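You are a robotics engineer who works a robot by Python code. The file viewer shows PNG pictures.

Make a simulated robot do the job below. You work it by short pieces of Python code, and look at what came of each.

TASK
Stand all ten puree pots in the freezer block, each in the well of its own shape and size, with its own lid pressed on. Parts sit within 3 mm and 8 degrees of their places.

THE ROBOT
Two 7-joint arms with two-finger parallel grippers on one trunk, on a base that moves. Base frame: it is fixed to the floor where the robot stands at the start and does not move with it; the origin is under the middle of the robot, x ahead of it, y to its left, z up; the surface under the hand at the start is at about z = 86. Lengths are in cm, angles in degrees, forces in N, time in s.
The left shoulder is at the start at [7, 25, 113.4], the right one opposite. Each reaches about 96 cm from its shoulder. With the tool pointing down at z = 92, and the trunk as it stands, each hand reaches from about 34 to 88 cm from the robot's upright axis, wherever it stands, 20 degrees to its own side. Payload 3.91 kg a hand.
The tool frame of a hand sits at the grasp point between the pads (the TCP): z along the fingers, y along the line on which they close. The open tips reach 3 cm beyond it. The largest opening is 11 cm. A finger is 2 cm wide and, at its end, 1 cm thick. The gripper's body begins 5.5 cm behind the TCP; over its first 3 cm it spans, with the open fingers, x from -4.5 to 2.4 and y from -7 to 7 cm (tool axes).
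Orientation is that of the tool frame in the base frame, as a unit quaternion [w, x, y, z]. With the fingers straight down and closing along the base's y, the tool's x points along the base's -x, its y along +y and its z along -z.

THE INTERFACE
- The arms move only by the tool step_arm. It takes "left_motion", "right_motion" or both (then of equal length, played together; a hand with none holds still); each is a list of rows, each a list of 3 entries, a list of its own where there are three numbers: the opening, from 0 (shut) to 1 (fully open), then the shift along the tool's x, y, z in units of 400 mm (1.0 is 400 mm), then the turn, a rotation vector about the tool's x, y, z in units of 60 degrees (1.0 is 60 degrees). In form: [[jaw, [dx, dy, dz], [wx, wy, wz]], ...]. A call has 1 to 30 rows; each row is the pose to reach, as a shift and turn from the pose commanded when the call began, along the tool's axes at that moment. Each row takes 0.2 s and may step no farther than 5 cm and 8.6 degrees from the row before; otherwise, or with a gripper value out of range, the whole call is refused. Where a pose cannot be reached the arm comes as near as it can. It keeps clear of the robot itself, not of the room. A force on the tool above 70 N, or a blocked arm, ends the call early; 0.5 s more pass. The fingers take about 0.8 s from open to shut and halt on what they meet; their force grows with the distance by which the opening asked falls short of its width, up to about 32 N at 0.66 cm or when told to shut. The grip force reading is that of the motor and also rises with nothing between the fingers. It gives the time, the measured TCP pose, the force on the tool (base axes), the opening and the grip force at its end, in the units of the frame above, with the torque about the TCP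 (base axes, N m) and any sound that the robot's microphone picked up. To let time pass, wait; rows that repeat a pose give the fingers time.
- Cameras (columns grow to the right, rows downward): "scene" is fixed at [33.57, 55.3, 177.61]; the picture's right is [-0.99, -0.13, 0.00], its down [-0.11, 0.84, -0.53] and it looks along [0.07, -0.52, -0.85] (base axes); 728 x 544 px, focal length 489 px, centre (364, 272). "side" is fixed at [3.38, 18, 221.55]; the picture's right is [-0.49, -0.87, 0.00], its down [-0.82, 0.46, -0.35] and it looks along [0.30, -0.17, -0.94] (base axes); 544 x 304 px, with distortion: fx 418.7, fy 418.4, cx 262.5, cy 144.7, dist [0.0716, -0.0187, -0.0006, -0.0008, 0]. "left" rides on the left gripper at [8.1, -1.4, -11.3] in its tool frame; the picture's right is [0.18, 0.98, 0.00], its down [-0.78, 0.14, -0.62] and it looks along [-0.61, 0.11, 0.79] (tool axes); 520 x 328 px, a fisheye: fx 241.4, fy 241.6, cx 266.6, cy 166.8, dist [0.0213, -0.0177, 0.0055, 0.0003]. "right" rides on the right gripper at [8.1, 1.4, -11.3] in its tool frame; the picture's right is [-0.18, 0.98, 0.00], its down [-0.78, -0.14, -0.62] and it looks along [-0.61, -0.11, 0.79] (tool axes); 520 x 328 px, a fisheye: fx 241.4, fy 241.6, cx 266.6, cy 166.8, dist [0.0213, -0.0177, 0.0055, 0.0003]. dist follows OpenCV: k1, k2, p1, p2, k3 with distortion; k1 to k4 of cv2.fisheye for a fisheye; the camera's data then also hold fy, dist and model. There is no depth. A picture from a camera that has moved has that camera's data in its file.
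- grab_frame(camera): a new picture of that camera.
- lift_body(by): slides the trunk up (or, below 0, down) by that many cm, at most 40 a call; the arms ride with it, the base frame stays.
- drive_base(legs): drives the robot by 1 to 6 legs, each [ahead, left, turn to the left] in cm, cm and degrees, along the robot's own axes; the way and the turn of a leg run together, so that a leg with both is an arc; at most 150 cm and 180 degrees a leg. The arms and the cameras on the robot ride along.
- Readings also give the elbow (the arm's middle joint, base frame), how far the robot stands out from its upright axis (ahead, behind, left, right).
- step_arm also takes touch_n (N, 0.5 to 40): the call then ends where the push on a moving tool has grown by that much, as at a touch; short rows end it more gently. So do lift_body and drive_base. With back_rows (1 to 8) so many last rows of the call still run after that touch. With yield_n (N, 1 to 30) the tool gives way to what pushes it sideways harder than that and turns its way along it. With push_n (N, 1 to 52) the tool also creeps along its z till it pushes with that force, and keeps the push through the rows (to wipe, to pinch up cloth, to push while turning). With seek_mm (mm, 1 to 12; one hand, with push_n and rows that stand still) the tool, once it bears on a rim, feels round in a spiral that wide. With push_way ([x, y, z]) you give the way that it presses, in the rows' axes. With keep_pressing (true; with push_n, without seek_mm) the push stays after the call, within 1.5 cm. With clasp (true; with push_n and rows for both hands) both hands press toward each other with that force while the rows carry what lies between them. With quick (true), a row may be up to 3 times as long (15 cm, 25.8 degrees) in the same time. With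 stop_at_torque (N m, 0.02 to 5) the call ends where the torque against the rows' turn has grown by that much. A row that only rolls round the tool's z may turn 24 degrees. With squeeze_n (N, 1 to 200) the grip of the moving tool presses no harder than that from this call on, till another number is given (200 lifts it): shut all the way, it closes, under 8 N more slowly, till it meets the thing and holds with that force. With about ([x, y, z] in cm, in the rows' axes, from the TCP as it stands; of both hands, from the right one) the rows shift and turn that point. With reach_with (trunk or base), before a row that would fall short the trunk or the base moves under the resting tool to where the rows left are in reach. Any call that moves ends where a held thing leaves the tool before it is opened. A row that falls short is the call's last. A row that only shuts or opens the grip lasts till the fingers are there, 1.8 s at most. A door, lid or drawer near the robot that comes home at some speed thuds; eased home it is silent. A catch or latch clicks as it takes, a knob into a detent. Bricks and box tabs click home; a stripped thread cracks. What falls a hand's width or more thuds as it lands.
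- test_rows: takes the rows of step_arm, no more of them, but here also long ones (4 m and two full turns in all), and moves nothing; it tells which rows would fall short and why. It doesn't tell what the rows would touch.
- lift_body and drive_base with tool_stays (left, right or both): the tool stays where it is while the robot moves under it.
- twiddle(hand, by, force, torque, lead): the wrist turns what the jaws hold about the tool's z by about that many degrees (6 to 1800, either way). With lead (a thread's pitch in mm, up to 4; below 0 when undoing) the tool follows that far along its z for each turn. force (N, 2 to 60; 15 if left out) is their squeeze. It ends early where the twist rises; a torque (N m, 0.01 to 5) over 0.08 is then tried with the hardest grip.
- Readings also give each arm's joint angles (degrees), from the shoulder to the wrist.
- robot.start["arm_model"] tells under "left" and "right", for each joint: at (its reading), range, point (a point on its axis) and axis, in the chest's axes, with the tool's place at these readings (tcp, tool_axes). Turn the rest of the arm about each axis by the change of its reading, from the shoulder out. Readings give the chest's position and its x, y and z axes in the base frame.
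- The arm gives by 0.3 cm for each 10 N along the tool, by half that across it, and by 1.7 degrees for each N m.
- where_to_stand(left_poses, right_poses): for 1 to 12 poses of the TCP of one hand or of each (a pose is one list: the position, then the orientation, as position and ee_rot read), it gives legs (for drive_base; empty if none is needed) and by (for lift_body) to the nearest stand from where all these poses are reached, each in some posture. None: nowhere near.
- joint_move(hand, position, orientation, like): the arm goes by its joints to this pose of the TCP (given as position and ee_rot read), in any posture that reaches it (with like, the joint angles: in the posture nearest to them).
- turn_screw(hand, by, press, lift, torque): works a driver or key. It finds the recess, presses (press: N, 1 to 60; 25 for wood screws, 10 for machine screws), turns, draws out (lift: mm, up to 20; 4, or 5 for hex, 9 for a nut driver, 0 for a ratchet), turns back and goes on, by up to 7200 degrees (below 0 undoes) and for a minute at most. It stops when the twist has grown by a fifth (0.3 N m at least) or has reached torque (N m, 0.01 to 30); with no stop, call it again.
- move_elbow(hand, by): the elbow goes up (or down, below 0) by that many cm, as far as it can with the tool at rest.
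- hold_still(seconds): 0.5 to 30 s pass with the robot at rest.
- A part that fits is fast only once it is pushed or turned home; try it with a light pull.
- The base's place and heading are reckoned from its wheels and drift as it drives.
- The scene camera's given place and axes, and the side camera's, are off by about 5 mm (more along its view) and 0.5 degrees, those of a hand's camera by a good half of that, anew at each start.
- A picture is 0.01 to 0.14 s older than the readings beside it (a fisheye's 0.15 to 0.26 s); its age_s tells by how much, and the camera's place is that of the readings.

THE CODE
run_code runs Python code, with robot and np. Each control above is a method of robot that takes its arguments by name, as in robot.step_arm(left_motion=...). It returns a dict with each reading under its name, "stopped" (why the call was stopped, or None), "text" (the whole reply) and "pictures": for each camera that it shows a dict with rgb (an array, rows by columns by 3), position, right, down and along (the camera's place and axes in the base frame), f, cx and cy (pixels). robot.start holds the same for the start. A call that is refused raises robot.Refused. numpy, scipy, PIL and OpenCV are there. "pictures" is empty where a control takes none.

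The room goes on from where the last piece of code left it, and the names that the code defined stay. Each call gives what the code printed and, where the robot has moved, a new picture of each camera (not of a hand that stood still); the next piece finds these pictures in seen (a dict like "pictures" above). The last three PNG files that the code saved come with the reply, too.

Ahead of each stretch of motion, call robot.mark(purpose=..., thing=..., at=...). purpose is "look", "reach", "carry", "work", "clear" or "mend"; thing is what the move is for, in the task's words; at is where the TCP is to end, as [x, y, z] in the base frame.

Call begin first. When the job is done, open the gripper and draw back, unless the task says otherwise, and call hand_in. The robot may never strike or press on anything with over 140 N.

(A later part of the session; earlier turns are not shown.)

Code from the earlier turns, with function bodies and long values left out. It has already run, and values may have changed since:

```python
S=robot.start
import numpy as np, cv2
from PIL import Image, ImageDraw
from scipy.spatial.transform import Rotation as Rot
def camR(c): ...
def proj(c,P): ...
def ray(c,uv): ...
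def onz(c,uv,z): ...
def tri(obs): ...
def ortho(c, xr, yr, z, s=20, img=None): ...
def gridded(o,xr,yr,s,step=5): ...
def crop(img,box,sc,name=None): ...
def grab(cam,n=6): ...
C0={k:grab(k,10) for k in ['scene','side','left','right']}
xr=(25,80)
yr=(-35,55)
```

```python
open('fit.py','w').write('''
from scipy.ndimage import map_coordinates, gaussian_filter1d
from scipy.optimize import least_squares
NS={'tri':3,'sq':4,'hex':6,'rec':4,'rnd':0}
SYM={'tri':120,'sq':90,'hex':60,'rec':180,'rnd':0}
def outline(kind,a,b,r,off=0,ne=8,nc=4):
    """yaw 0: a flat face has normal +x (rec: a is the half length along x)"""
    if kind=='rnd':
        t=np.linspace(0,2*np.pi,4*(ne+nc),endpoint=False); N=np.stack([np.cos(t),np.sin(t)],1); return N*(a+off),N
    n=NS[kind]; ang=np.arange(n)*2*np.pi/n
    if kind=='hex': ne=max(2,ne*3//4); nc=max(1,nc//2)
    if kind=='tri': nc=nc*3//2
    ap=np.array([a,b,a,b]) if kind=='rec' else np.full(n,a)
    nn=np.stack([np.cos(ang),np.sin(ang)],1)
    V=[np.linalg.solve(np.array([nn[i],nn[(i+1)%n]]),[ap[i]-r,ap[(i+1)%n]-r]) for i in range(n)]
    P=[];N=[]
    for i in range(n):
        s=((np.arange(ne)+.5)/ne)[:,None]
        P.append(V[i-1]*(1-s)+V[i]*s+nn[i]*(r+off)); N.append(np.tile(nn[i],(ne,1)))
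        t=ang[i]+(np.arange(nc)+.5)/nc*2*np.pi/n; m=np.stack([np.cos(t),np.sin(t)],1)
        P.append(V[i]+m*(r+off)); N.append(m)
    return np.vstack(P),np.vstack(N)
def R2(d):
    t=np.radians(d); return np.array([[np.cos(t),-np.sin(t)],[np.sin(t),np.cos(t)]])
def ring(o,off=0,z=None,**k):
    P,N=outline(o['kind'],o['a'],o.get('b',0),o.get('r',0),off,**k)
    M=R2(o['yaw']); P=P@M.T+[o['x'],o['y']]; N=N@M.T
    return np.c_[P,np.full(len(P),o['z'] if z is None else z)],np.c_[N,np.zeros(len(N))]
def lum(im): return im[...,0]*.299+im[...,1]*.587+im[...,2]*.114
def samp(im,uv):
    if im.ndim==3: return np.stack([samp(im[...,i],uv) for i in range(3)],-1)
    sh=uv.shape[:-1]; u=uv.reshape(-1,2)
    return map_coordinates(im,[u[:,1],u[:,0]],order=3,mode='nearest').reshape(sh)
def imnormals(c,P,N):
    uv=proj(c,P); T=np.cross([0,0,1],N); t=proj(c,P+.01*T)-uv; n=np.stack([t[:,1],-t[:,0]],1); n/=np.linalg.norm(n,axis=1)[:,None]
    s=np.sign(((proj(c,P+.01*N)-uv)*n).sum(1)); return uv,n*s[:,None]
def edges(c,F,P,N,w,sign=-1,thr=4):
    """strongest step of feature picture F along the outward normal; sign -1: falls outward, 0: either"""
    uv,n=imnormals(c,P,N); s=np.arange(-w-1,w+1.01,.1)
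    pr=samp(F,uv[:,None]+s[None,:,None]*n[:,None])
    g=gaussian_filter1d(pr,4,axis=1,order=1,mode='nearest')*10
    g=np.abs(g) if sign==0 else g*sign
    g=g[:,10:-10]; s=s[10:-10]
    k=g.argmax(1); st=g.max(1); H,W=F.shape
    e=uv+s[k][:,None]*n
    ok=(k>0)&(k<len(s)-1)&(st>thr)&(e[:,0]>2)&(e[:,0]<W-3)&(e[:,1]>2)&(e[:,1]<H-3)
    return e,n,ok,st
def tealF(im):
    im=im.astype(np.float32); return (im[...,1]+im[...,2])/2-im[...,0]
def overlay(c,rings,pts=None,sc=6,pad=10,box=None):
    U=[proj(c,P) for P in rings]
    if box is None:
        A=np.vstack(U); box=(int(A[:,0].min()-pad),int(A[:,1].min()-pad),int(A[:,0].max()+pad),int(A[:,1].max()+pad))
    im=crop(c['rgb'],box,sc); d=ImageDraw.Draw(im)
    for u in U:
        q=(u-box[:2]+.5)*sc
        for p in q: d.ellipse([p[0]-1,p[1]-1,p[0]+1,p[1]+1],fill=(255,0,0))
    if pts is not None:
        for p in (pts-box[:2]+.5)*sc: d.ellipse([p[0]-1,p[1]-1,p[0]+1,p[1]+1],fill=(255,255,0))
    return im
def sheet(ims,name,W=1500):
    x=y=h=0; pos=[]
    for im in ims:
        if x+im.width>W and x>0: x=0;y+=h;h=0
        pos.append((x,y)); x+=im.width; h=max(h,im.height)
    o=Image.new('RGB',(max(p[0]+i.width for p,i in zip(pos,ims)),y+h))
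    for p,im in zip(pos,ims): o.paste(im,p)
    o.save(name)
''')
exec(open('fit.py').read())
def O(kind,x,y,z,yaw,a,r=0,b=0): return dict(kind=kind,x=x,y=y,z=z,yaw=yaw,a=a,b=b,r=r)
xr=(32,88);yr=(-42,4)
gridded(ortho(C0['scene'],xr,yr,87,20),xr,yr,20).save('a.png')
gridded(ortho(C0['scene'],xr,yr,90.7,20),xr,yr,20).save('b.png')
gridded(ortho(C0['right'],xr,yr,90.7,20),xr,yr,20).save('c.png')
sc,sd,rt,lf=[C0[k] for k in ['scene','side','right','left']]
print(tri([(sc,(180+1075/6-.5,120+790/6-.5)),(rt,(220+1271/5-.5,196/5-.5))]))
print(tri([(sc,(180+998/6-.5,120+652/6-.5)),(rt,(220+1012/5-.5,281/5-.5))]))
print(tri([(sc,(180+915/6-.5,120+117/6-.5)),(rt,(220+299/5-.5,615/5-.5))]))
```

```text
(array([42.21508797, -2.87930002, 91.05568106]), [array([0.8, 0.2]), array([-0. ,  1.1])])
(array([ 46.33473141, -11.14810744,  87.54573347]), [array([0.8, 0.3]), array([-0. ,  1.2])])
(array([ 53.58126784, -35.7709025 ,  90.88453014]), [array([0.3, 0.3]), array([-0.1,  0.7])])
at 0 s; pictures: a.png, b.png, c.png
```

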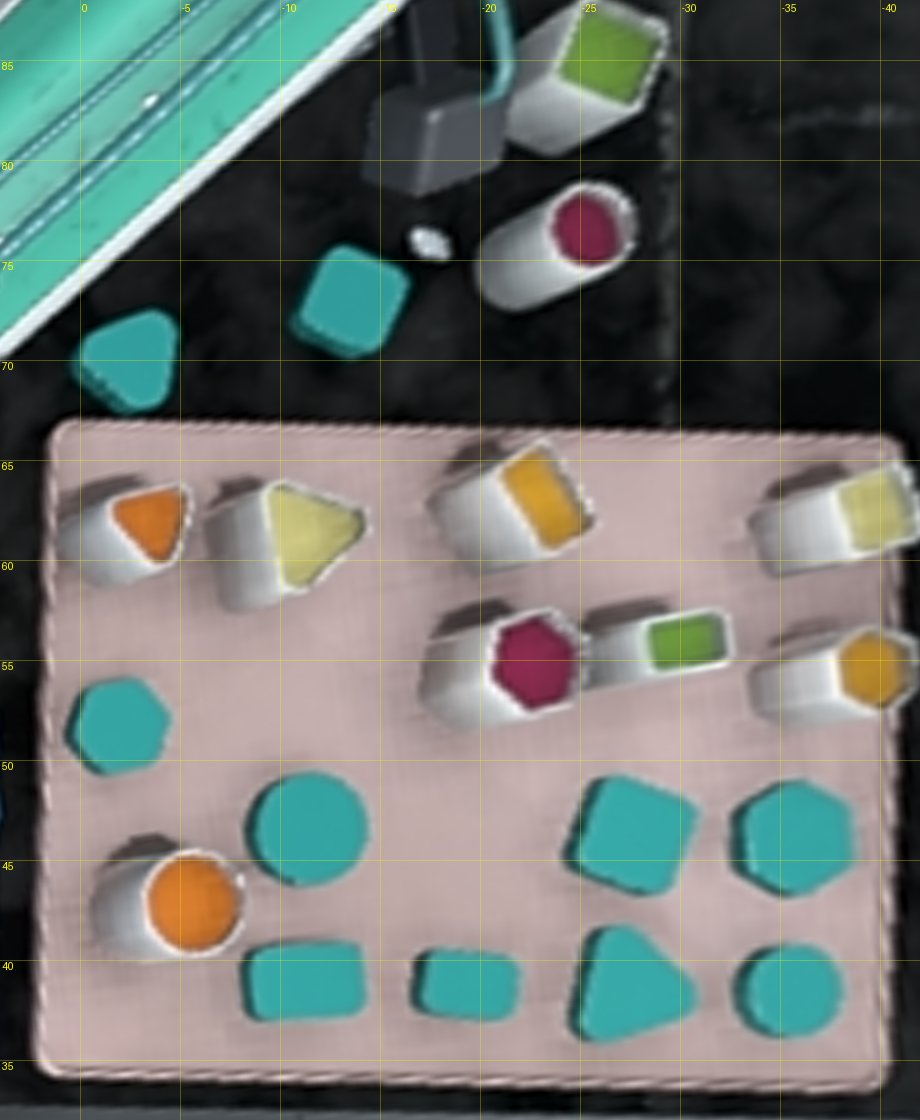

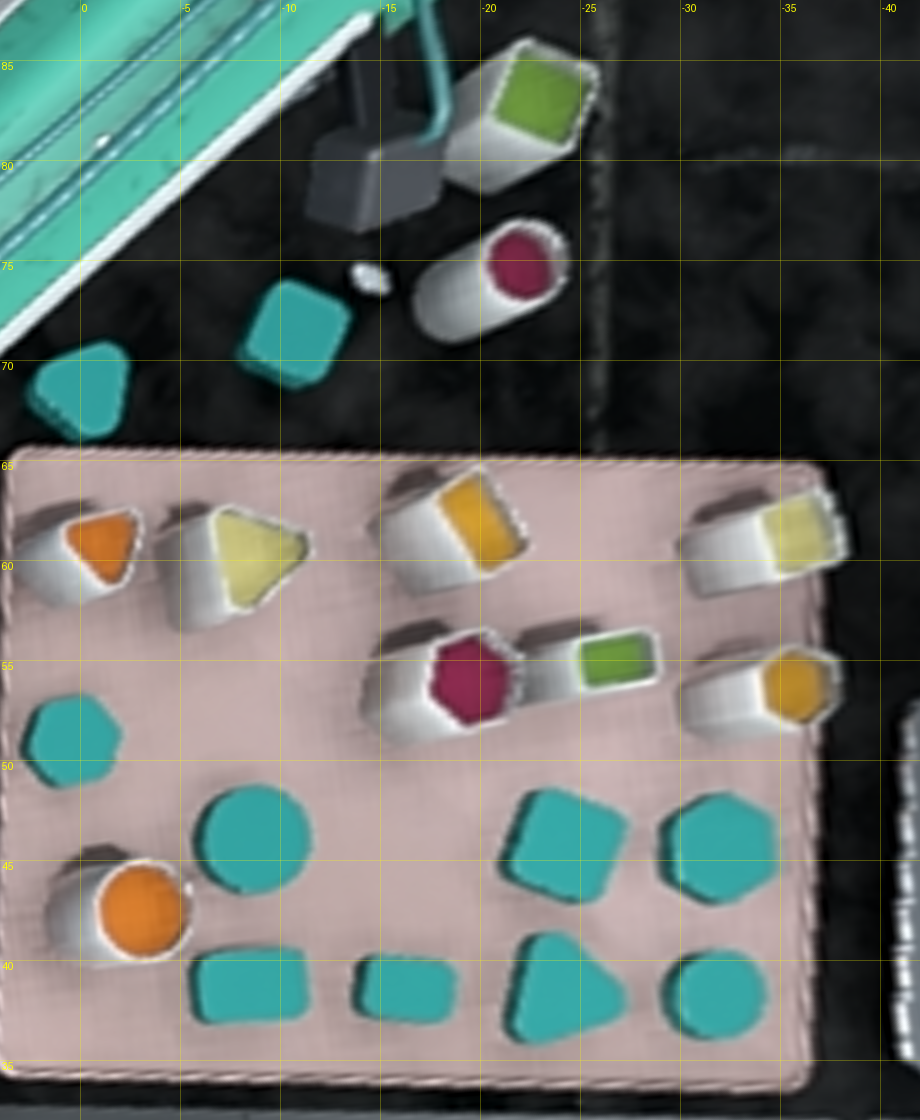

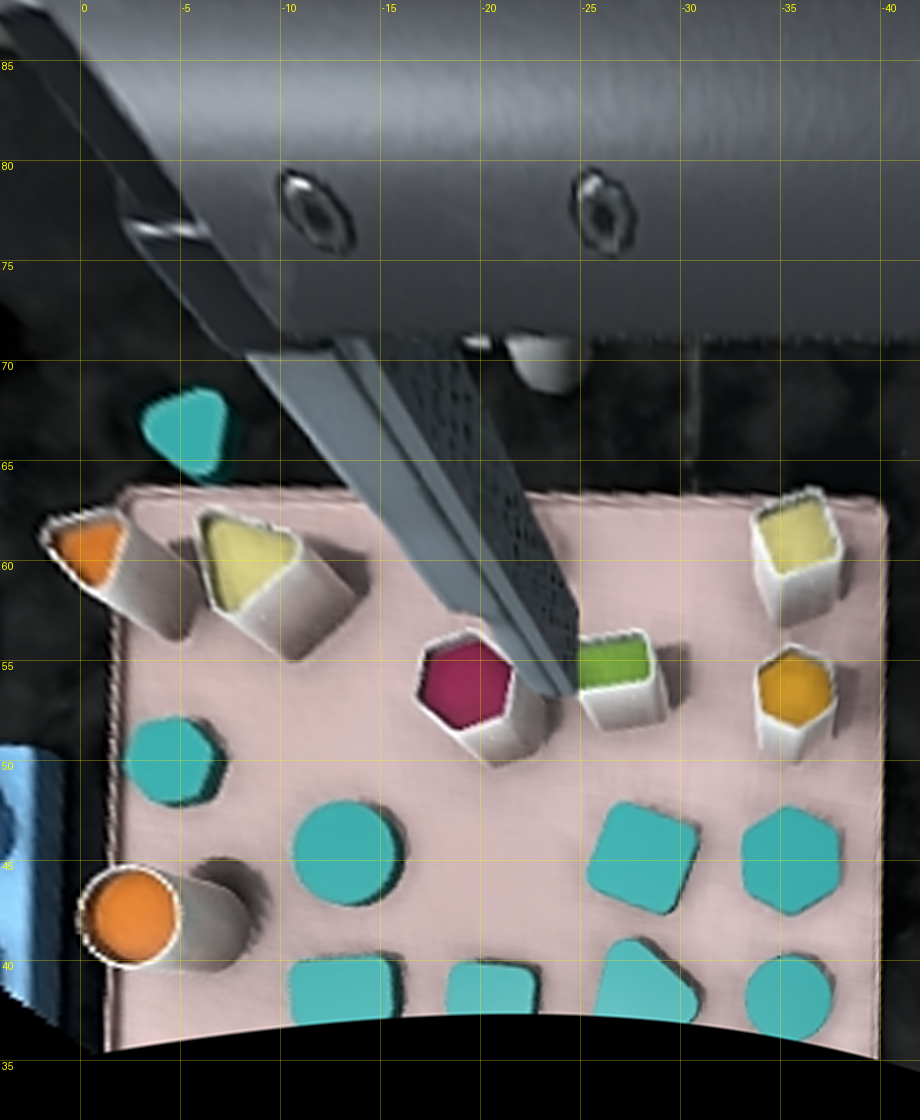

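```python
import copy
L={'hexS':O('hex',51.6,-1.7,87.4,-4,2.35,.5),'rndL':O('rnd',46.4,-11.1,87.4,0,2.85),
'recL':O('rec',38.8,-11.0,87.4,91,2.95,.9,2.0),'recS':O('rec',38.6,-19.1,87.4,86,2.5,.9,1.8),
'sqL':O('sq',46.1,-27.4,87.4,-20,2.65,.8),'triL':O('tri',38.6,-27.0,87.4,80,2.3,1.2),
'hexL':O('hex',45.9,-35.4,87.4,30,2.75,.5),'rndS':O('rnd',38.3,-35.3,87.4,0,2.45),
'triS':O('tri',69.9,-2.4,87.2,-98,2.0,1.2),'sqS':O('sq',72.9,-13.5,87.2,-26,2.35,.8)}
def corr(c,p):
    """camera with a small shift (cm, own axes) and turn (deg, own axes)"""
    d=dict(c); R=camR(c); d['position']=c['position']+np.asarray(p[:3])@R
    Rn=Rot.from_rotvec(np.radians(p[3:6])).as_matrix().T@R
    d['right'],d['down'],d['along']=Rn; return d
def topF(c,o):
    col=samp(c['rgb'].astype(np.float32),proj(c,ring(o,-.9)[0])); col=np.median(col,0)
    d=c['rgb']-col; dl=lum(d)
    return -np.sqrt(dl**2*2+((d-dl[...,None])**2).sum(-1)*.5)
CAL={k:np.zeros(6) for k in C0}
vis={'scene':list(L),'side':list(L),'right':[k for k in L if k!='sqS'],'left':['triS','sqS']}
for it,w in enumerate([3,2,1.5,1.2]):
    obs=[]
    for cn in vis:
        c=corr(C0[cn],CAL[cn])
        for k in vis[cn]:
            P,N=ring(L[k]); e,n,ok,st=edges(c,topF(c,L[k]),P,N,w+(1 if cn=='side' and it==0 else 0)); obs.append((cn,k,e,n,ok))
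    keys=[(k,q) for k in L for q in ['x','y','a']+([] if L[k]['kind']=='rnd' else ['yaw','r'])+(['b'] if L[k]['kind']=='rec' else [])]
    def unpack(p):
        for i,cn in enumerate(vis): CAL[cn]=p[6*i:6*i+6].copy()
        for (k,q),v in zip(keys,p[26:]): L[k][q]=v
        for k in L: L[k]['z']=p[25] if k in('triS','sqS') else p[24]
    def res(p):
        unpack(p); cs={cn:corr(C0[cn],CAL[cn]) for cn in vis}; rg={k:ring(L[k])[0] for k in L}
        r=[(((proj(cs[cn],rg[k])-e)*n).sum(1))[ok]/.4 for cn,k,e,n,ok in obs]
        r=np.concatenate(r); r=np.sign(r)*np.sqrt(2*(np.sqrt(1+r*r)-1))*.4
        pr=[CAL[cn]/(np.array([.4,.4,.7,.35,.35,.35])*(1 if cn in('scene','side') else .55)) for cn in vis]
        return np.concatenate([r]+pr+[[(p[24]-p[25]-.15)/.2]])
    p0=np.r_[np.concatenate([CAL[cn] for cn in vis]),L['rndL']['z'],L['sqS']['z'],[L[k][q] for k,q in keys]]
    s=least_squares(res,p0,diff_step=None,max_nfev=15); unpack(s.x); print(it,s.cost)
for k in CAL: print(k,CAL[k].round(2))
def show(D):
    for k in D: print(k,{q:round(float(v),2) for q,v in D[k].items() if q!='kind'})
show(L)
for cn,nm in [('scene','a.png'),('right','b.png')]:
    overlay(corr(C0[cn],CAL[cn]),[ring(L[k])[0] for k in vis[cn]],np.vstack([e[ok] for c_,k,e,n,ok in obs if c_==cn]),sc=6).save(nm)
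```

```text
0 89.61195390403618
1 53.28364143154585
2 46.68534878918415
3 42.78172695833471
scene [-0.05  0.1  -0.62  0.15  0.27 -0.34]
side [-0.05  0.15  0.58 -0.07 -0.12 -0.16]
left [-0.06  0.    0.08 -0.   -0.   -0.01]
right [-0.03  0.02 -0.17 -0.08 -0.04  0.04]
hexS {'x': 51.06, 'y': -1.19, 'z': 87.95, 'yaw': 68.34, 'a': 2.71, 'b': 0.0, 'r': 2.09}
rndL {'x': 46.13, 'y': -11.23, 'z': 87.95, 'yaw': 0.0, 'a': 2.81, 'b': 0.0, 'r': 0.0}
recL {'x': 38.48, 'y': -11.09, 'z': 87.95, 'yaw': 94.55, 'a': 2.8, 'b': 1.82, 'r': 0.89}
recS {'x': 38.35, 'y': -19.22, 'z': 87.95, 'yaw': 83.64, 'a': 2.38, 'b': 1.66, 'r': 0.97}
sqL {'x': 45.85, 'y': -27.46, 'z': 87.95, 'yaw': -20.43, 'a': 2.55, 'b': 0.0, 'r': 0.94}
triL {'x': 38.21, 'y': -27.32, 'z': 87.95, 'yaw': 77.5, 'a': 2.25, 'b': 0.0, 'r': 1.27}
hexL {'x': 45.69, 'y': -35.56, 'z': 87.95, 'yaw': 31.46, 'a': 2.67, 'b': 0.0, 'r': 0.74}
rndS {'x': 38.1, 'y': -35.44, 'z': 87.95, 'yaw': 0.0, 'a': 2.34, 'b': 0.0, 'r': 0.0}
triS {'x': 69.58, 'y': -2.37, 'z': 87.58, 'yaw': -99.24, 'a': 2.0, 'b': 0.0, 'r': 1.34}
sqS {'x': 72.58, 'y': -13.42, 'z': 87.58, 'yaw': -23.73, 'a': 2.28, 'b': 0.0, 'r': 1.11}
at 0 s; pictures: a.png, b.png
```

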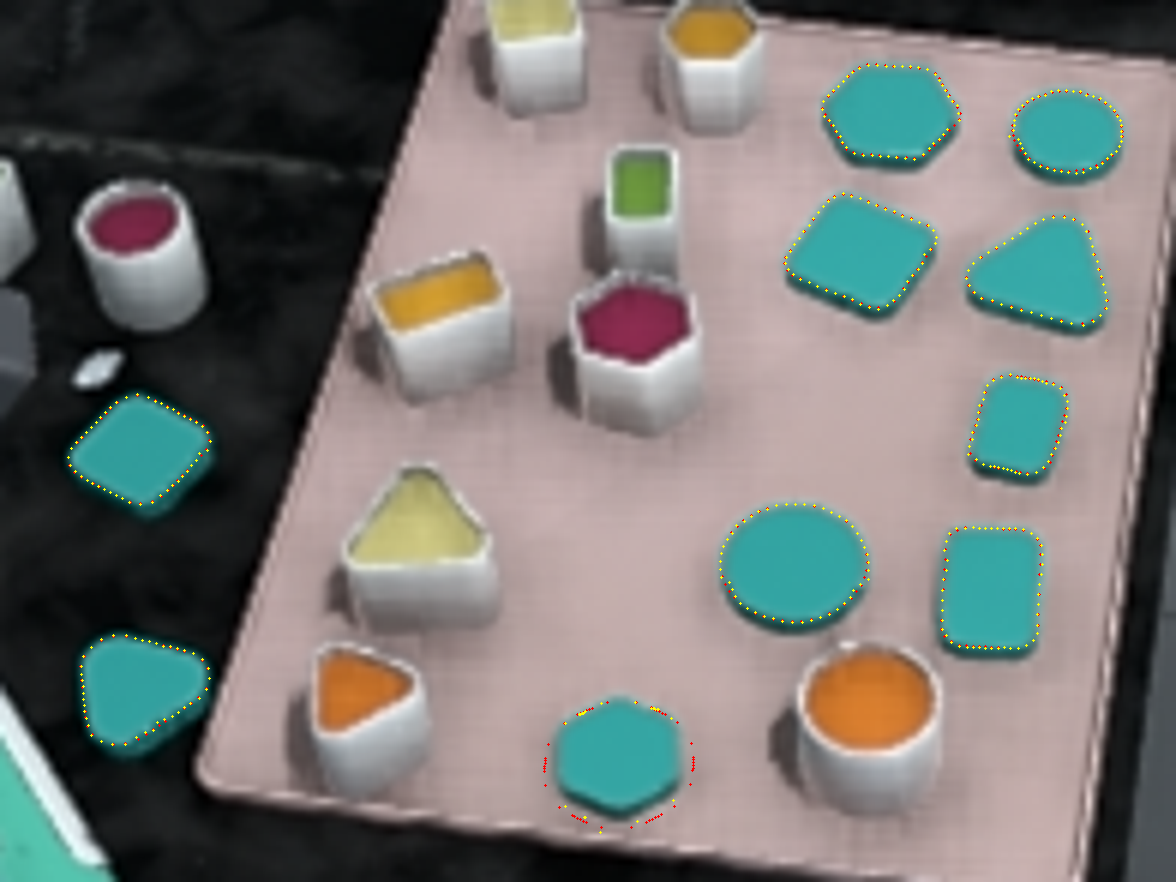

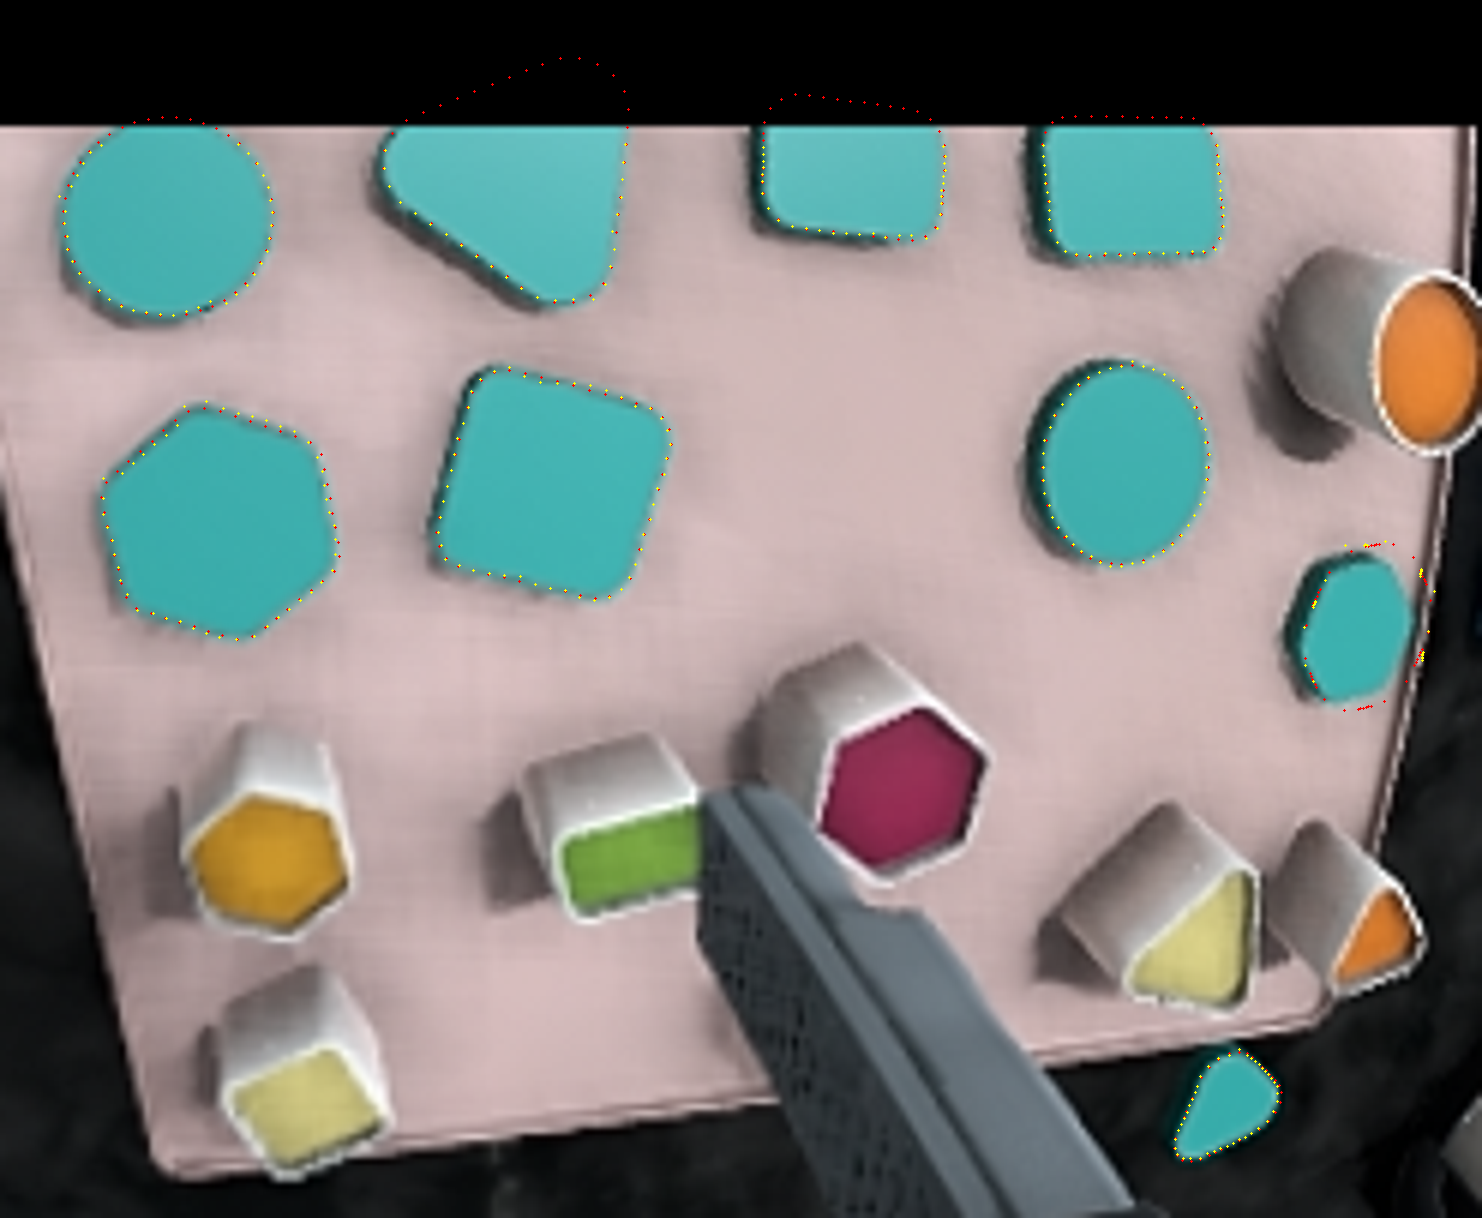

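```python
open('fit2.py','w').write('''
def profiles(c,F,P,N,w):
    uv,n=imnormals(c,P,N); s=np.arange(-w-1.5,w+1.51,.1)
    pr=samp(F,uv[:,None]+s[None,:,None]*n[:,None])
    g=gaussian_filter1d(pr,4,axis=1,order=1,mode='nearest')*10
    return uv,n,s[15:-15],pr[:,15:-15],g[:,15:-15]
def inside(c,e):
    H,W=c['rgb'].shape[:2]
    ok=(e[:,0]>2)&(e[:,0]<W-3)&(e[:,1]>2)&(e[:,1]<H-3)
    if c.get('model')=='fisheye': ok&=np.hypot(e[:,0]-c['cx'],e[:,1]-c['cy'])<258
    if c.get('mask') is not None:
        q=np.round(e).astype(int); ok&=~c['mask'][np.clip(q[:,1],0,H-1),np.clip(q[:,0],0,W-1)]
    return ok
def pick(g,s,thr,first=False):
    pk=np.zeros(g.shape,bool); pk[:,1:-1]=(g[:,1:-1]>=g[:,:-2])&(g[:,1:-1]>g[:,2:])
    pk&=g>thr
    if first:
        pk&=g>.35*g.max(1)[:,None]; k=pk.argmax(1)
    else: k=np.where(pk,g*np.exp(-.5*(s/s[-1])**2),0).argmax(1)
    return s[k],pk.any(1),g[np.arange(len(g)),k]
def meas_lid(c,o,w,**k):
    P,N=ring(o,**k); im=c['rgb'].astype(np.float32)
    uv,n,s,pr,g=profiles(c,im,P,N,w)
    gl=lum(g); G=np.sqrt(gl**2+.12*((g-gl[...,None])**2).sum(-1))
    d,ok,st=pick(G,s,5,True); e=uv+d[:,None]*n
    return [(0.,e,n,ok&inside(c,e))]
def meas_rim(c,o,w,thr=None,**k):
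    """o's outline is the middle of a bright rim of thickness t"""
    im=c['rgb'].astype(np.float32); F=im.min(-1)*.5+lum(im)*.5 if o['cls']=='pot' else lum(im)
    thr=thr or (8 if o['cls']=='pot' else 3)
    out=[]
    for sg in (-1,1):
        P,N=ring(o,sg*o['t']/2,**k); uv,n,s,pr,g=profiles(c,F,P,N,w)
        d,ok,st=pick(-sg*g,s,thr); e=uv+d[:,None]*n; out.append((sg*o['t']/2,e,n,ok&inside(c,e),uv))
    px=np.median(np.linalg.norm(out[0][4]-out[1][4],axis=1))
    if px<2.2:
        wd=((out[1][1]-out[0][1])*n).sum(1)
        return [(0.,(out[0][1]+out[1][1])/2,n,out[0][3]&out[1][3]&(wd>.5)&(wd<px+2.2))]
    return [q[:4] for q in out]
def meas(c,o,w,**k): return meas_lid(c,o,w,**k) if o['cls']=='lid' else meas_rim(c,o,w,**k)
def rob(r,s=.35): r=r/s; return np.sign(r)*np.sqrt(np.log1p(r*r))
SIG=dict(x=.5,y=.5,z=.3,yaw=5,a=.15,b=.15,r=.15)
def fitobj(o,cams,free=('x','y','yaw'),ws=(3,2,1.5,1.2),**k):
    o=dict(o); o0=dict(o); free=[q for q in free if not(o['kind']=='rnd' and q in('yaw','r')) and not(q=='b' and o['kind']!='rec')]
    for w in ws:
        obs=[(c,)+m for c in cams for m in meas(c,o,w,**k)]
        def raw(): return np.concatenate([((proj(c,ring(o,off,**k)[0])-e)*n).sum(1)[ok] for c,off,e,n,ok in obs])
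        def res(p):
            for q,v in zip(free,p): o[q]=o0[q]+v*SIG[q]
            return np.r_[rob(raw(),max(.35,w/4)),p]
        s=least_squares(res,[(o[q]-o0[q])/SIG[q] for q in free],method='lm'); res(s.x)
    r=raw(); o['n']=len(r); o['med']=float(np.median(np.abs(r))) if len(r) else 9
    return o,obs
def show(D):
    for k in D: print(k,' '.join('%s=%.2f'%(q,v) for q,v in D[k].items() if not isinstance(v,str)))
''')
exec(open('fit2.py').read())
L['hexS']=O('hex',51.3,-1.9,87.95,-4,2.25,.7)
for k in L: L[k]['cls']='lid'
CC={k:corr(C0[k],CAL[k]) for k in C0}
for k in L: L[k],_=fitobj(L[k],[CC[c] for c in vis if k in vis[c]],('x','y','yaw','a','b','r'),ws=(2,1.5,1.2))
show(L)
ini={'rndL':(42.1,-3.0,0),'triS':(60.2,-1.0,15),'triL':(59.8,-8.2,100),'recL':(61.4,-19.4,35),'hexL':(53.6,-19.1,22),'recS':(54.7,-26.5,96),'hexS':(53.3,-35.7,32),'sqS':(61.1,-35.8,16),'rndS':(74.4,-21.9,0),'sqL':(82.9,-22.8,-29)}
Pt={}
for k,(x,y,yw) in ini.items():
    l=L[k]; Pt[k]=dict(O(l['kind'],x,y,91.5-(.35 if k in('rndS','sqL') else 0),yw,l['a']-.42,max(l['r']-.42,0),max(l['b']-.42,0)),cls='pot',t=.18)
ims=[]
for k in Pt:
    cs=[CC['scene'],CC['side']]+([CC['right']] if k not in('recL','rndS','sqL') else [])
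    Pt[k],obs=fitobj(Pt[k],cs,('x','y','z','yaw','a','b'),ws=(2.5,2,2))
    for c in cs: ims.append(overlay(c,[ring(Pt[k])[0]],sc=6,pad=6))
show(Pt); sheet(ims,'a.png')
```

```text
hexS x=51.19 y=-1.69 z=87.95 yaw=10.25 a=2.23 b=0.00 r=0.83 n=140.00 med=0.16
rndL x=46.13 y=-11.23 z=87.95 yaw=0.00 a=2.79 b=0.00 r=0.00 n=144.00 med=0.15
recL x=38.49 y=-11.09 z=87.95 yaw=94.39 a=2.79 b=1.79 r=0.87 n=130.00 med=0.20
recS x=38.41 y=-19.22 z=87.95 yaw=83.08 a=2.36 b=1.61 r=0.93 n=128.00 med=0.13
sqL x=45.87 y=-27.48 z=87.95 yaw=-20.26 a=2.52 b=0.00 r=0.87 n=144.00 med=0.19
triL x=38.21 y=-27.33 z=87.95 yaw=77.59 a=2.24 b=0.00 r=1.27 n=109.00 med=0.14
hexL x=45.75 y=-35.58 z=87.95 yaw=32.14 a=2.62 b=0.00 r=0.79 n=143.00 med=0.11
rndS x=38.13 y=-35.43 z=87.95 yaw=0.00 a=2.33 b=0.00 r=0.00 n=134.00 med=0.18
triS x=69.59 y=-2.37 z=87.58 yaw=-99.24 a=1.99 b=0.00 r=1.32 n=168.00 med=0.10
sqS x=72.58 y=-13.42 z=87.58 yaw=-23.51 a=2.27 b=0.00 r=1.10 n=144.00 med=0.10
rndL x=42.04 y=-3.02 z=91.39 yaw=0.00 a=2.46 b=0.00 r=0.00 t=0.18 n=126.00 med=0.10
triS x=60.28 y=-0.95 z=91.33 yaw=13.01 a=1.55 b=0.00 r=0.90 t=0.18 n=104.00 med=0.11
triL x=59.81 y=-8.50 z=91.35 yaw=102.04 a=1.90 b=0.00 r=0.85 t=0.18 n=93.00 med=0.15
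recL x=61.42 y=-19.71 z=91.45 yaw=34.26 a=2.43 b=1.55 r=0.45 t=0.18 n=68.00 med=0.15
hexL x=53.62 y=-19.46 z=91.31 yaw=19.57 a=2.31 b=0.00 r=0.37 t=0.18 n=126.00 med=0.15
recS x=54.60 y=-26.60 z=91.37 yaw=98.91 a=2.06 b=1.33 r=0.51 t=0.18 n=110.00 med=0.11
hexS x=53.33 y=-35.72 z=91.28 yaw=35.89 a=1.91 b=0.00 r=0.41 t=0.18 n=121.00 med=0.21
sqS x=60.97 y=-35.83 z=91.26 yaw=19.72 a=1.82 b=0.00 r=0.68 t=0.18 n=125.00 med=0.15
rndS x=74.50 y=-22.13 z=90.92 yaw=0.00 a=2.03 b=0.00 r=0.00 t=0.18 n=90.00 med=0.10
sqL x=82.87 y=-23.08 z=90.88 yaw=-23.04 a=2.19 b=0.00 r=0.45 t=0.18 n=95.00 med=0.11
at 0 s; pictures: a.png
```

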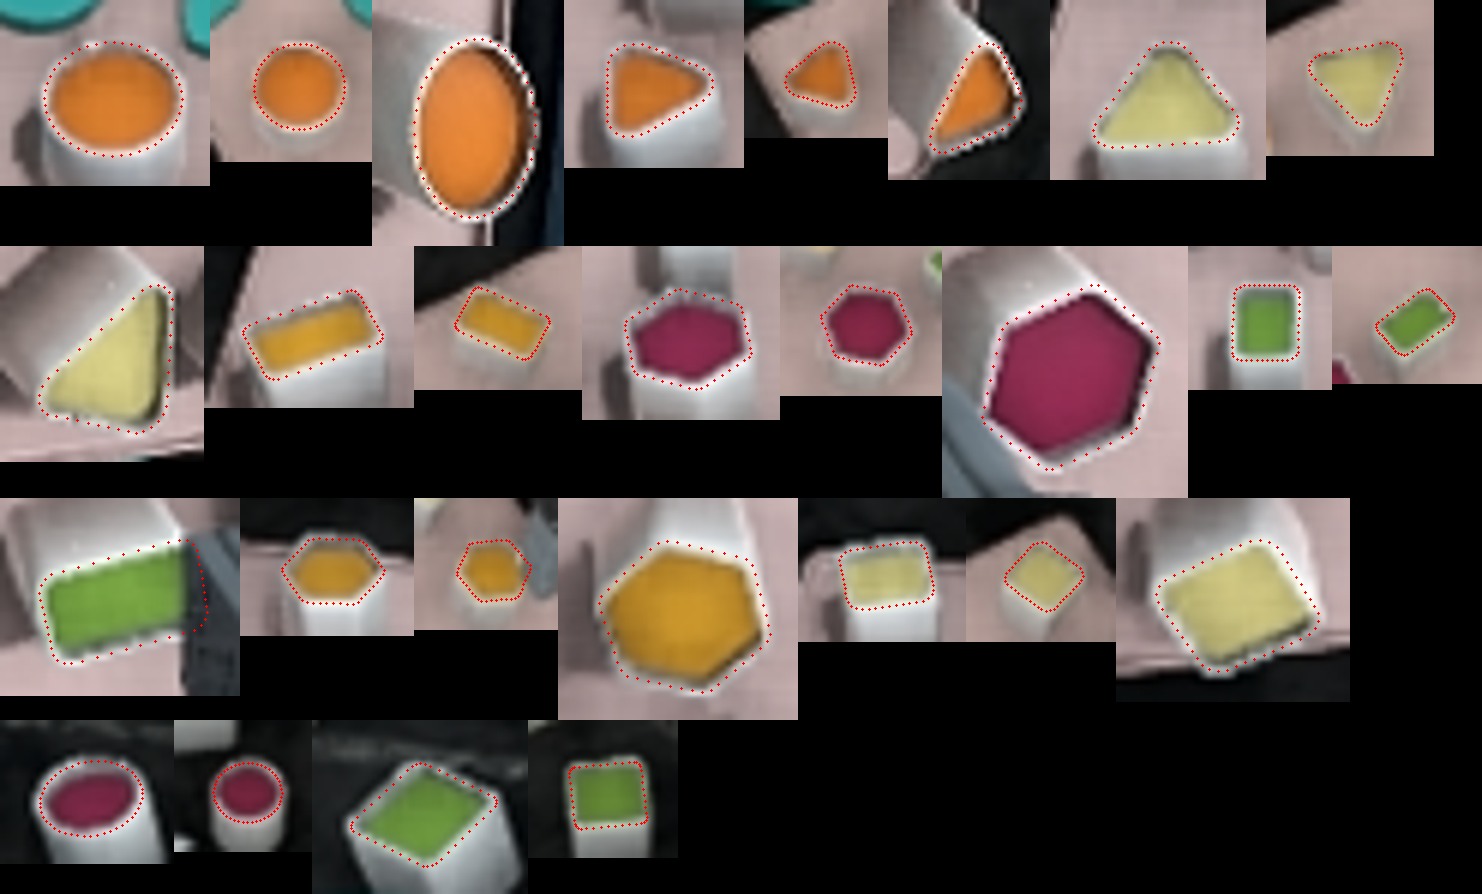

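```python
iw={'triL':(48.3,8.9,180),'hexS':(48.6,16.3,0),'recL':(48.8,23.8,0),'rndS':(48.9,31.2,0),'sqL':(49,38.6,0),'recS':(39.7,9,90),'rndL':(39.8,16.5,0),'sqS':(40,24,45),'hexL':(40.1,31.4,30),'triS':(40.3,38.7,0)}
Wl={};ims=[]
for k,(x,y,yw) in iw.items():
    p=Pt[k]; Wl[k]=dict(O(p['kind'],x,y,88.8,yw-1,p['a']+.42,p['r']+.42,p['b']+.42 if p['b'] else 0),cls='well',t=.25)
    cs=[CC[c] for c in ['scene','side'] if not(c=='scene' and k in('rndS','hexL','sqL','sqS','recL')) and not(c=='side' and k in('triS',))]
    Wl[k],obs=fitobj(Wl[k],cs,('x','y','yaw','a','b')+(('z',) if len(cs)>1 else ()),ws=(2.5,2,2))
    for c in cs: ims.append(overlay(c,[ring(Wl[k])[0]],sc=6,pad=6))
show(Wl); sheet(ims,'a.png')
crop(C0['left']['rgb'],(130,0,480,200),4,'b.png')
crop(C0['scene']['rgb'],(60,100,320,420),4,'c.png')
open('kin.py','w').write('''
def q2R(q): return Rot.from_quat([q[1],q[2],q[3],q[0]]).as_matrix()
def R2q(R): q=Rot.from_matrix(R).as_quat(); return [float(q[3]),float(q[0]),float(q[1]),float(q[2])]
def Rdown(yaw): return Rot.from_euler('z',yaw,degrees=True).as_matrix()@np.diag([-1.,1,-1])
def yawof(R): return np.degrees(np.arctan2(-R[0,1],R[1,1]))
def fk(hand,q,full=False):
    m=robot.start['arm_model'][hand]; R=np.eye(3); t=np.zeros(3); pts=[]
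    for i in range(7):
        a=np.array(m['axis'][i]); a=a/np.linalg.norm(a); p=np.array(m['point'][i]); pts.append(R@p+t)
        Ri=cv2.Rodrigues(a*np.radians(q[i]-m['at'][i]))[0]
        t=t+R@(p-Ri@p); R=R@Ri
    out=(R@m['tcp']+t,R@np.array(m['tool_axes']).T)
    return out+(np.array(pts),) if full else out
def ik(hand,pos,Rt,chest,q0):
    rg=np.array(robot.start['arm_model'][hand]['range']); q0=np.clip(q0,rg[:,0]+1,rg[:,1]-1)
    def f(q):
        p,R=fk(hand,q); return np.r_[p+chest-pos,np.degrees(Rot.from_matrix(R@Rt.T).as_rotvec())*.5,(q-q0)*.003]
    s=least_squares(f,q0,bounds=(rg[:,0],rg[:,1])); return s.x,np.linalg.norm(s.fun[:6])
''')
exec(open('kin.py').read())
q0=np.array(S['right_joint angles'])
for ch in [(0.5,0,113.4),(2.5,14,113.4),(3.5,14,113.4)]:
    print(ch)
    for nm,o in [('P sqL',Pt['sqL']),('W sqL',Wl['sqL']),('W triS',Wl['triS']),('W recS',Wl['recS']),('L recL',L['recL']),('L rndS',L['rndS'])]:
        q,e=ik('right',np.array([o['x'],o['y'],94]),Rdown(0),np.array(ch),q0); print(nm,q.round(0),round(e,2))
print(robot.where_to_stand(right_poses=[[o['x'],o['y'],94]+R2q(Rdown(0)) for o in [Pt['sqL'],Wl['sqL'],Wl['triS'],L['recL'],L['rndS'],Pt['sqS']]])['text'])
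print(robot.where_to_stand(right_poses=[[o['x'],o['y'],94]+R2q(Rdown(60)) for o in [Wl['sqL'],Wl['triS']]])['text'])
```

```text
triL x=47.92 y=8.81 z=89.57 yaw=184.70 a=2.32 b=0.00 r=1.27 t=0.25 n=50.00 med=0.37
hexS x=47.81 y=16.41 z=90.11 yaw=-1.95 a=2.35 b=0.00 r=0.83 t=0.25 n=60.00 med=0.23
recL x=48.57 y=23.92 z=88.80 yaw=-2.13 a=3.04 b=2.02 r=0.87 t=0.25 n=40.00 med=0.11
rndS x=48.60 y=31.35 z=88.80 yaw=-1.00 a=2.51 b=0.00 r=0.42 t=0.25 n=31.00 med=0.11
sqL x=48.73 y=38.74 z=88.80 yaw=-2.37 a=2.66 b=0.00 r=0.87 t=0.25 n=18.00 med=0.06
recS x=39.69 y=9.24 z=88.42 yaw=88.54 a=2.59 b=1.83 r=0.93 t=0.25 n=34.00 med=0.10
rndL x=39.18 y=16.36 z=89.83 yaw=-1.00 a=2.93 b=0.00 r=0.42 t=0.25 n=57.00 med=0.14
sqS x=39.84 y=24.07 z=88.80 yaw=43.60 a=2.31 b=0.00 r=1.10 t=0.25 n=45.00 med=0.11
hexL x=40.00 y=31.50 z=88.80 yaw=27.77 a=2.75 b=0.00 r=0.79 t=0.25 n=26.00 med=0.13
triS x=39.63 y=38.29 z=88.80 yaw=-1.02 a=2.03 b=0.00 r=1.32 t=0.25 n=42.00 med=0.07
(0.5, 0, 113.4)
P sqL [  87.   11.  -81.   27.  -99.   92. -165.] 0.01
W sqL [ 89. -23. -90.  63. -91.  81. -94.] 7.89
W triS [ 89. -23. -90.  74. -92.  82. -83.] 7.34
W recS [ 78.   5. -80. 111. -98. 102. -76.] 0.0
L recL [ 74.  37. -75. 133. -95. 103. -86.] 0.0
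L rndS [  73.   81.  -73.  136.  -92.   92. -126.] 0.0
(2.5, 14, 113.4)
P sqL [  87.   25.  -80.   34.  -99.   92. -172.] 0.01
W sqL [ 83. -16. -83.  75. -99.  97. -90.] 0.0
W triS [ 81. -16. -84.  89. -99.  99. -76.] 0.0
W recS [ 75.  26. -77. 129. -96. 103. -79.] 0.0
L recL [  72.   64.  -71.  141.  -93.   98. -104.] 0.0
L rndS [  77.  100.  -80.  127.  -90.   87. -153.] 0.0
(3.5, 14, 113.4)
P sqL [  86.   28.  -79.   40.  -99.   93. -169.] 0.01
W sqL [ 82. -16. -83.  77. -99.  97. -89.] 0.0
W triS [ 81. -17. -84.  90. -99.  99. -75.] 0.0
W recS [ 75.  25. -77. 131. -96. 103. -77.] 0.0
L recL [  72.   65.  -71.  143.  -93.   97. -103.] 0.0
L rndS [  78.  101.  -81.  128.  -90.   87. -153.] 0.0
legs: [[15.0, 15.0, 0.0], [0.0, 0.0, 15.0]]
by: 30.0
legs: [[7.5, 15.0, 0.0]]
by: 0.0
at 0 s; pictures: scene, side, a.png, b.png, c.png
```

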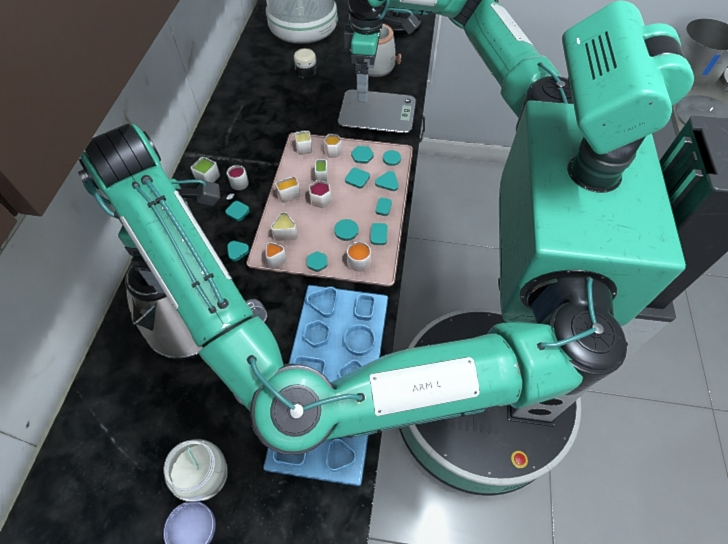

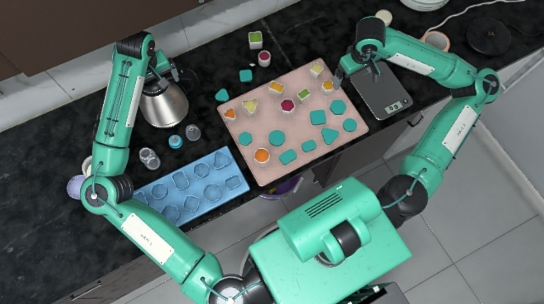

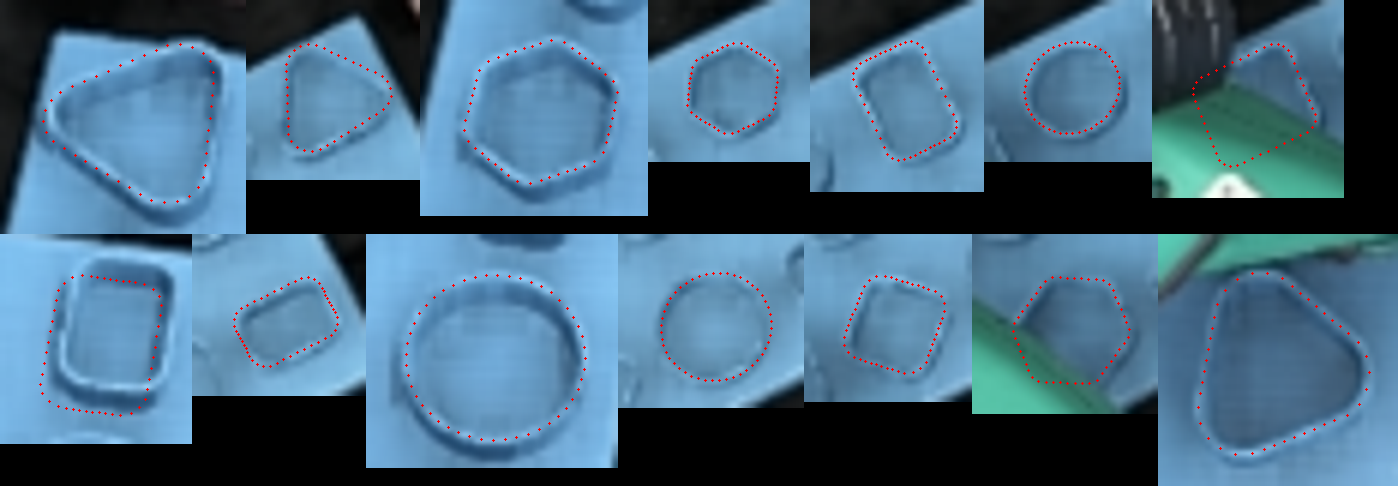

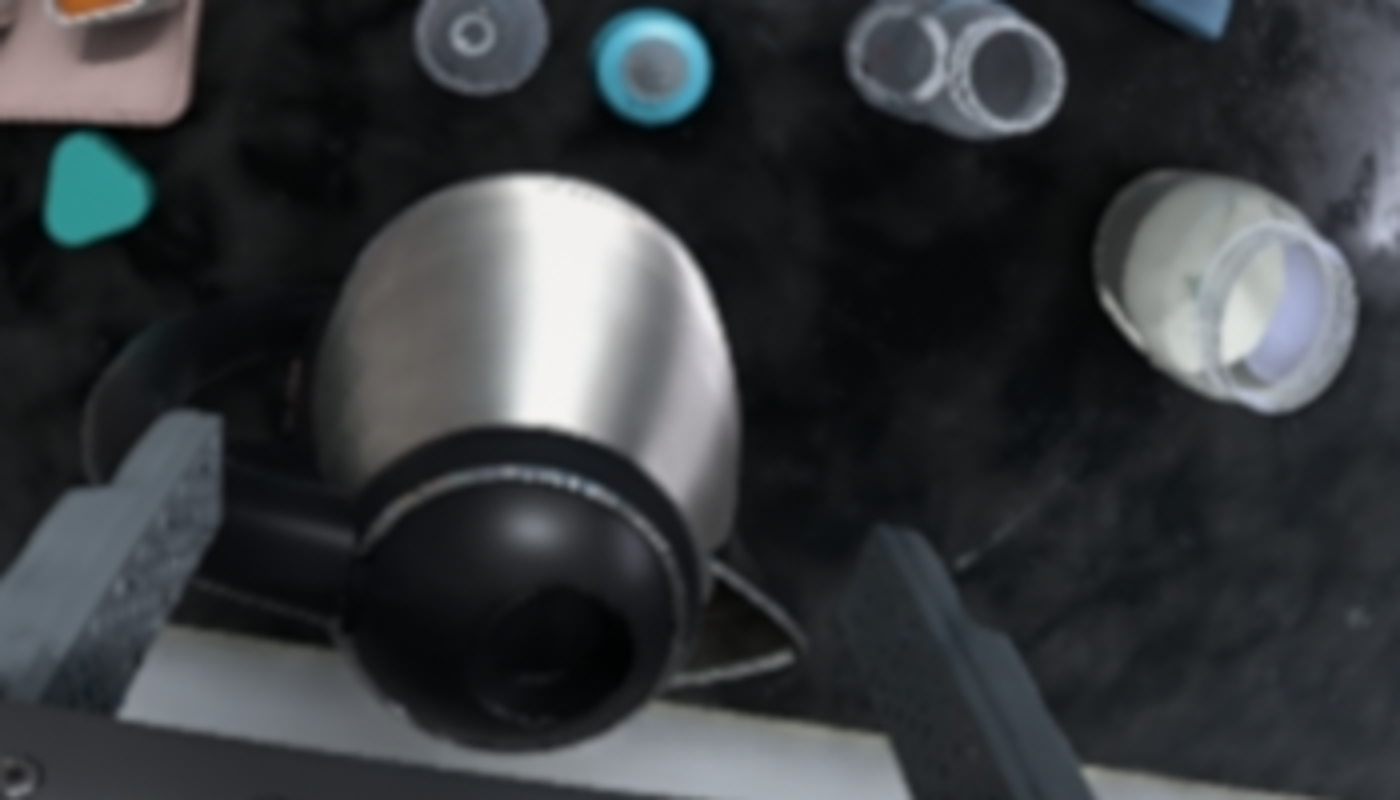

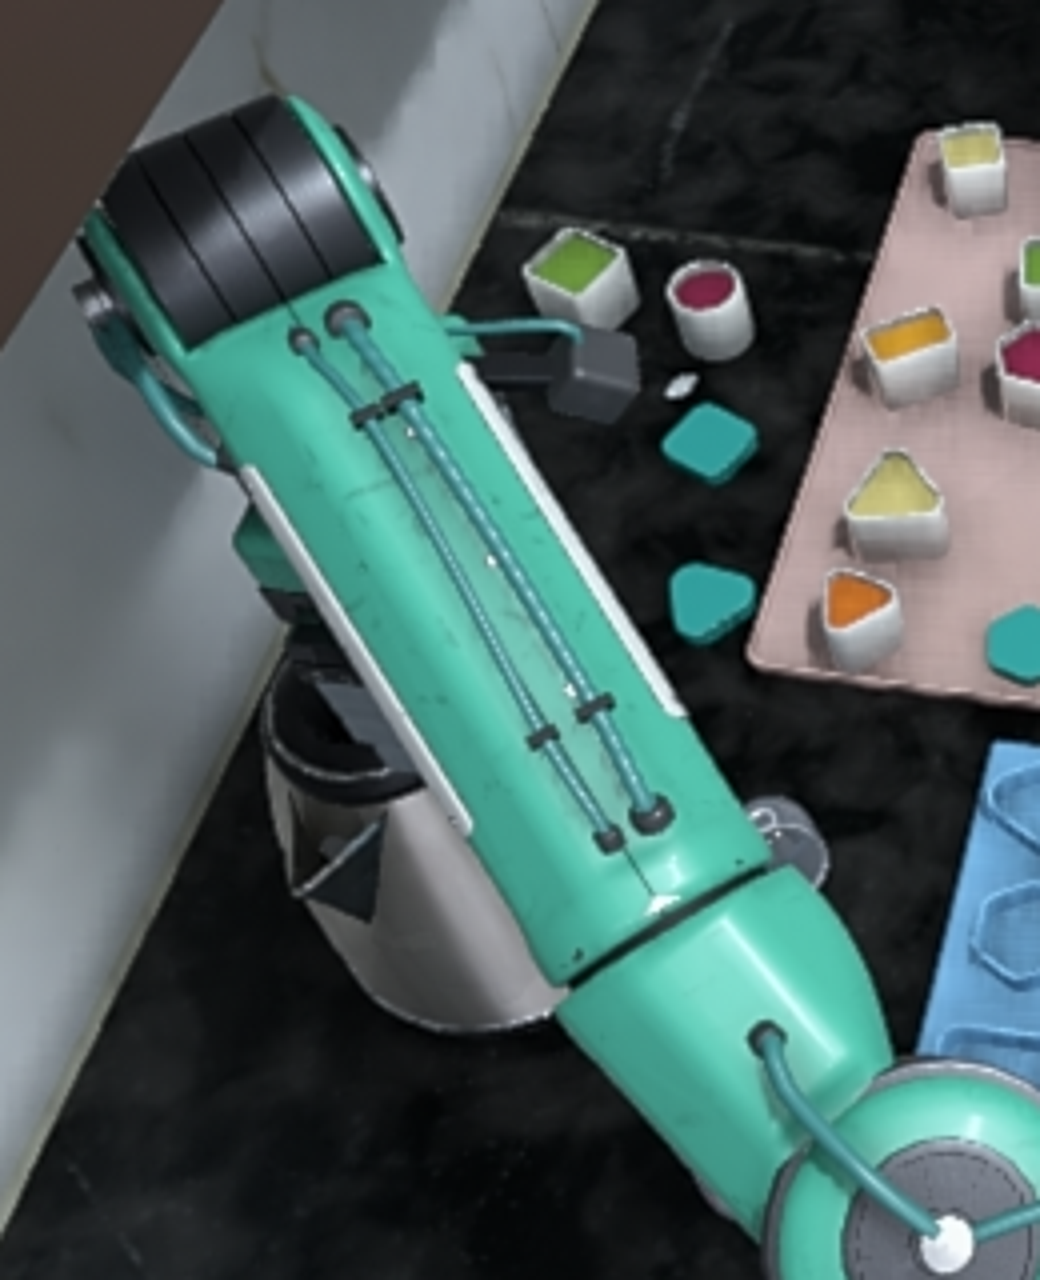

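```python
open('mot.py','w').write('''
def rowfor(hand,pos,R,jaw):
    p0,R0=CMD[hand]
    return [float(np.clip(jaw/11,0,1)),(R0.T@(np.asarray(pos,float)-p0)/40).tolist(),(np.degrees(Rot.from_matrix(R0.T@R).as_rotvec())/60).tolist()]
def test(hand,wps):
    return robot.test_rows(**{hand+'_motion':[rowfor(hand,w[:3],Rdown(w[3]),8) for w in wps]})['text']
''')
exec(open('mot.py').read())
CMD={h:(np.array(S[h+'_position']),q2R(S[h+'_ee_rot'])) for h in('left','right')}
for b in [(2,14),(2,17),(2,20)]:
    print(b)
    for nm,o,yw in [('P sqL',Pt['sqL'],-30),('W sqL',Wl['sqL'],0),('W triS',Wl['triS'],-90),('W recS',Wl['recS'],0),('L recL',L['recL'],0),('L recL',L['recL'],-90),('L recS',L['recS'],-90),('L rndS',L['rndS'],0),('P rndL',Pt['rndL'],0)]:
        print('  ',nm,test('right',[(55,-15,100,yw),(o['x']-b[0],o['y']-b[1],100,yw),(o['x']-b[0],o['y']-b[1],90 if nm[0]=='L' else 93,yw)]))
print(tri([(CC['left'],(130+1008/4,75/4)),(CC['side'],(110+180/5,20+668/5))]))
print(tri([(CC['left'],(130+472/4,35/4)),(CC['side'],(110+407/5,20+545/5))]))
print(onz(CC['side'],(110+445/5,20+315/5),100),onz(CC['left'],(130+85/4,440/4),100))
print(tri([(CC['side'],(110+440/5,20+290/5)),(CC['left'],(130+85/4,440/4))]))
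print(tri([(CC['scene'],(195,468)),(CC['left'],(130+1275/4,315/4))]))
```

```text
(2, 14)
   P sqL every row is in reach
   W sqL every row is in reach
   W triS right hand would fall short: row 2 (row 2: the arm would meet the other arm; short by 0.4 cm and 0.0 degrees; another posture of the arm reaches the last pose; with reach_with the robot looks for a place from which the rows are in reach)
   W recS every row is in reach
   L recL every row is in reach
   L recL every row is in reach
   L recS every row is in reach
   L rndS every row is in reach
   P rndL every row is in reach
(2, 17)
   P sqL every row is in reach
   W sqL every row is in reach
   W triS every row is in reach
   W recS every row is in reach
   L recL every row is in reach
   L recL every row is in reach
   L recS every row is in reach
   L rndS every row is in reach
   P rndL every row is in reach
(2, 20)
   P sqL every row is in reach
   W sqL every row is in reach
   W triS every row is in reach
   W recS every row is in reach
   L recL every row is in reach
   L recL every row is in reach
   L recS every row is in reach
   L rndS every row is in reach
   P rndL every row is in reach
(array([58.60536417, 29.17168075, 96.56652941]), [array([-0.9, -1. ]), array([-0.5, -0.1])])
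(array([61.86083875, 12.87932402, 90.37618595]), [array([-0.2,  0.1]), array([-0. ,  0.1])])
[ 70.86712072   4.0158542  100.        ] [ 74.87182652   3.01385052 100.        ]
(array([73.85809555,  3.2928062 , 99.85457939]), [array([-1. , -2.9]), array([ 2. , -7.5])])
(array([62.23835125, 44.69941944, 94.82813208]), [array([-3. ,  0.1]), array([ 0.1, -2.8])])
at 0 s; pictures: scene, side
```

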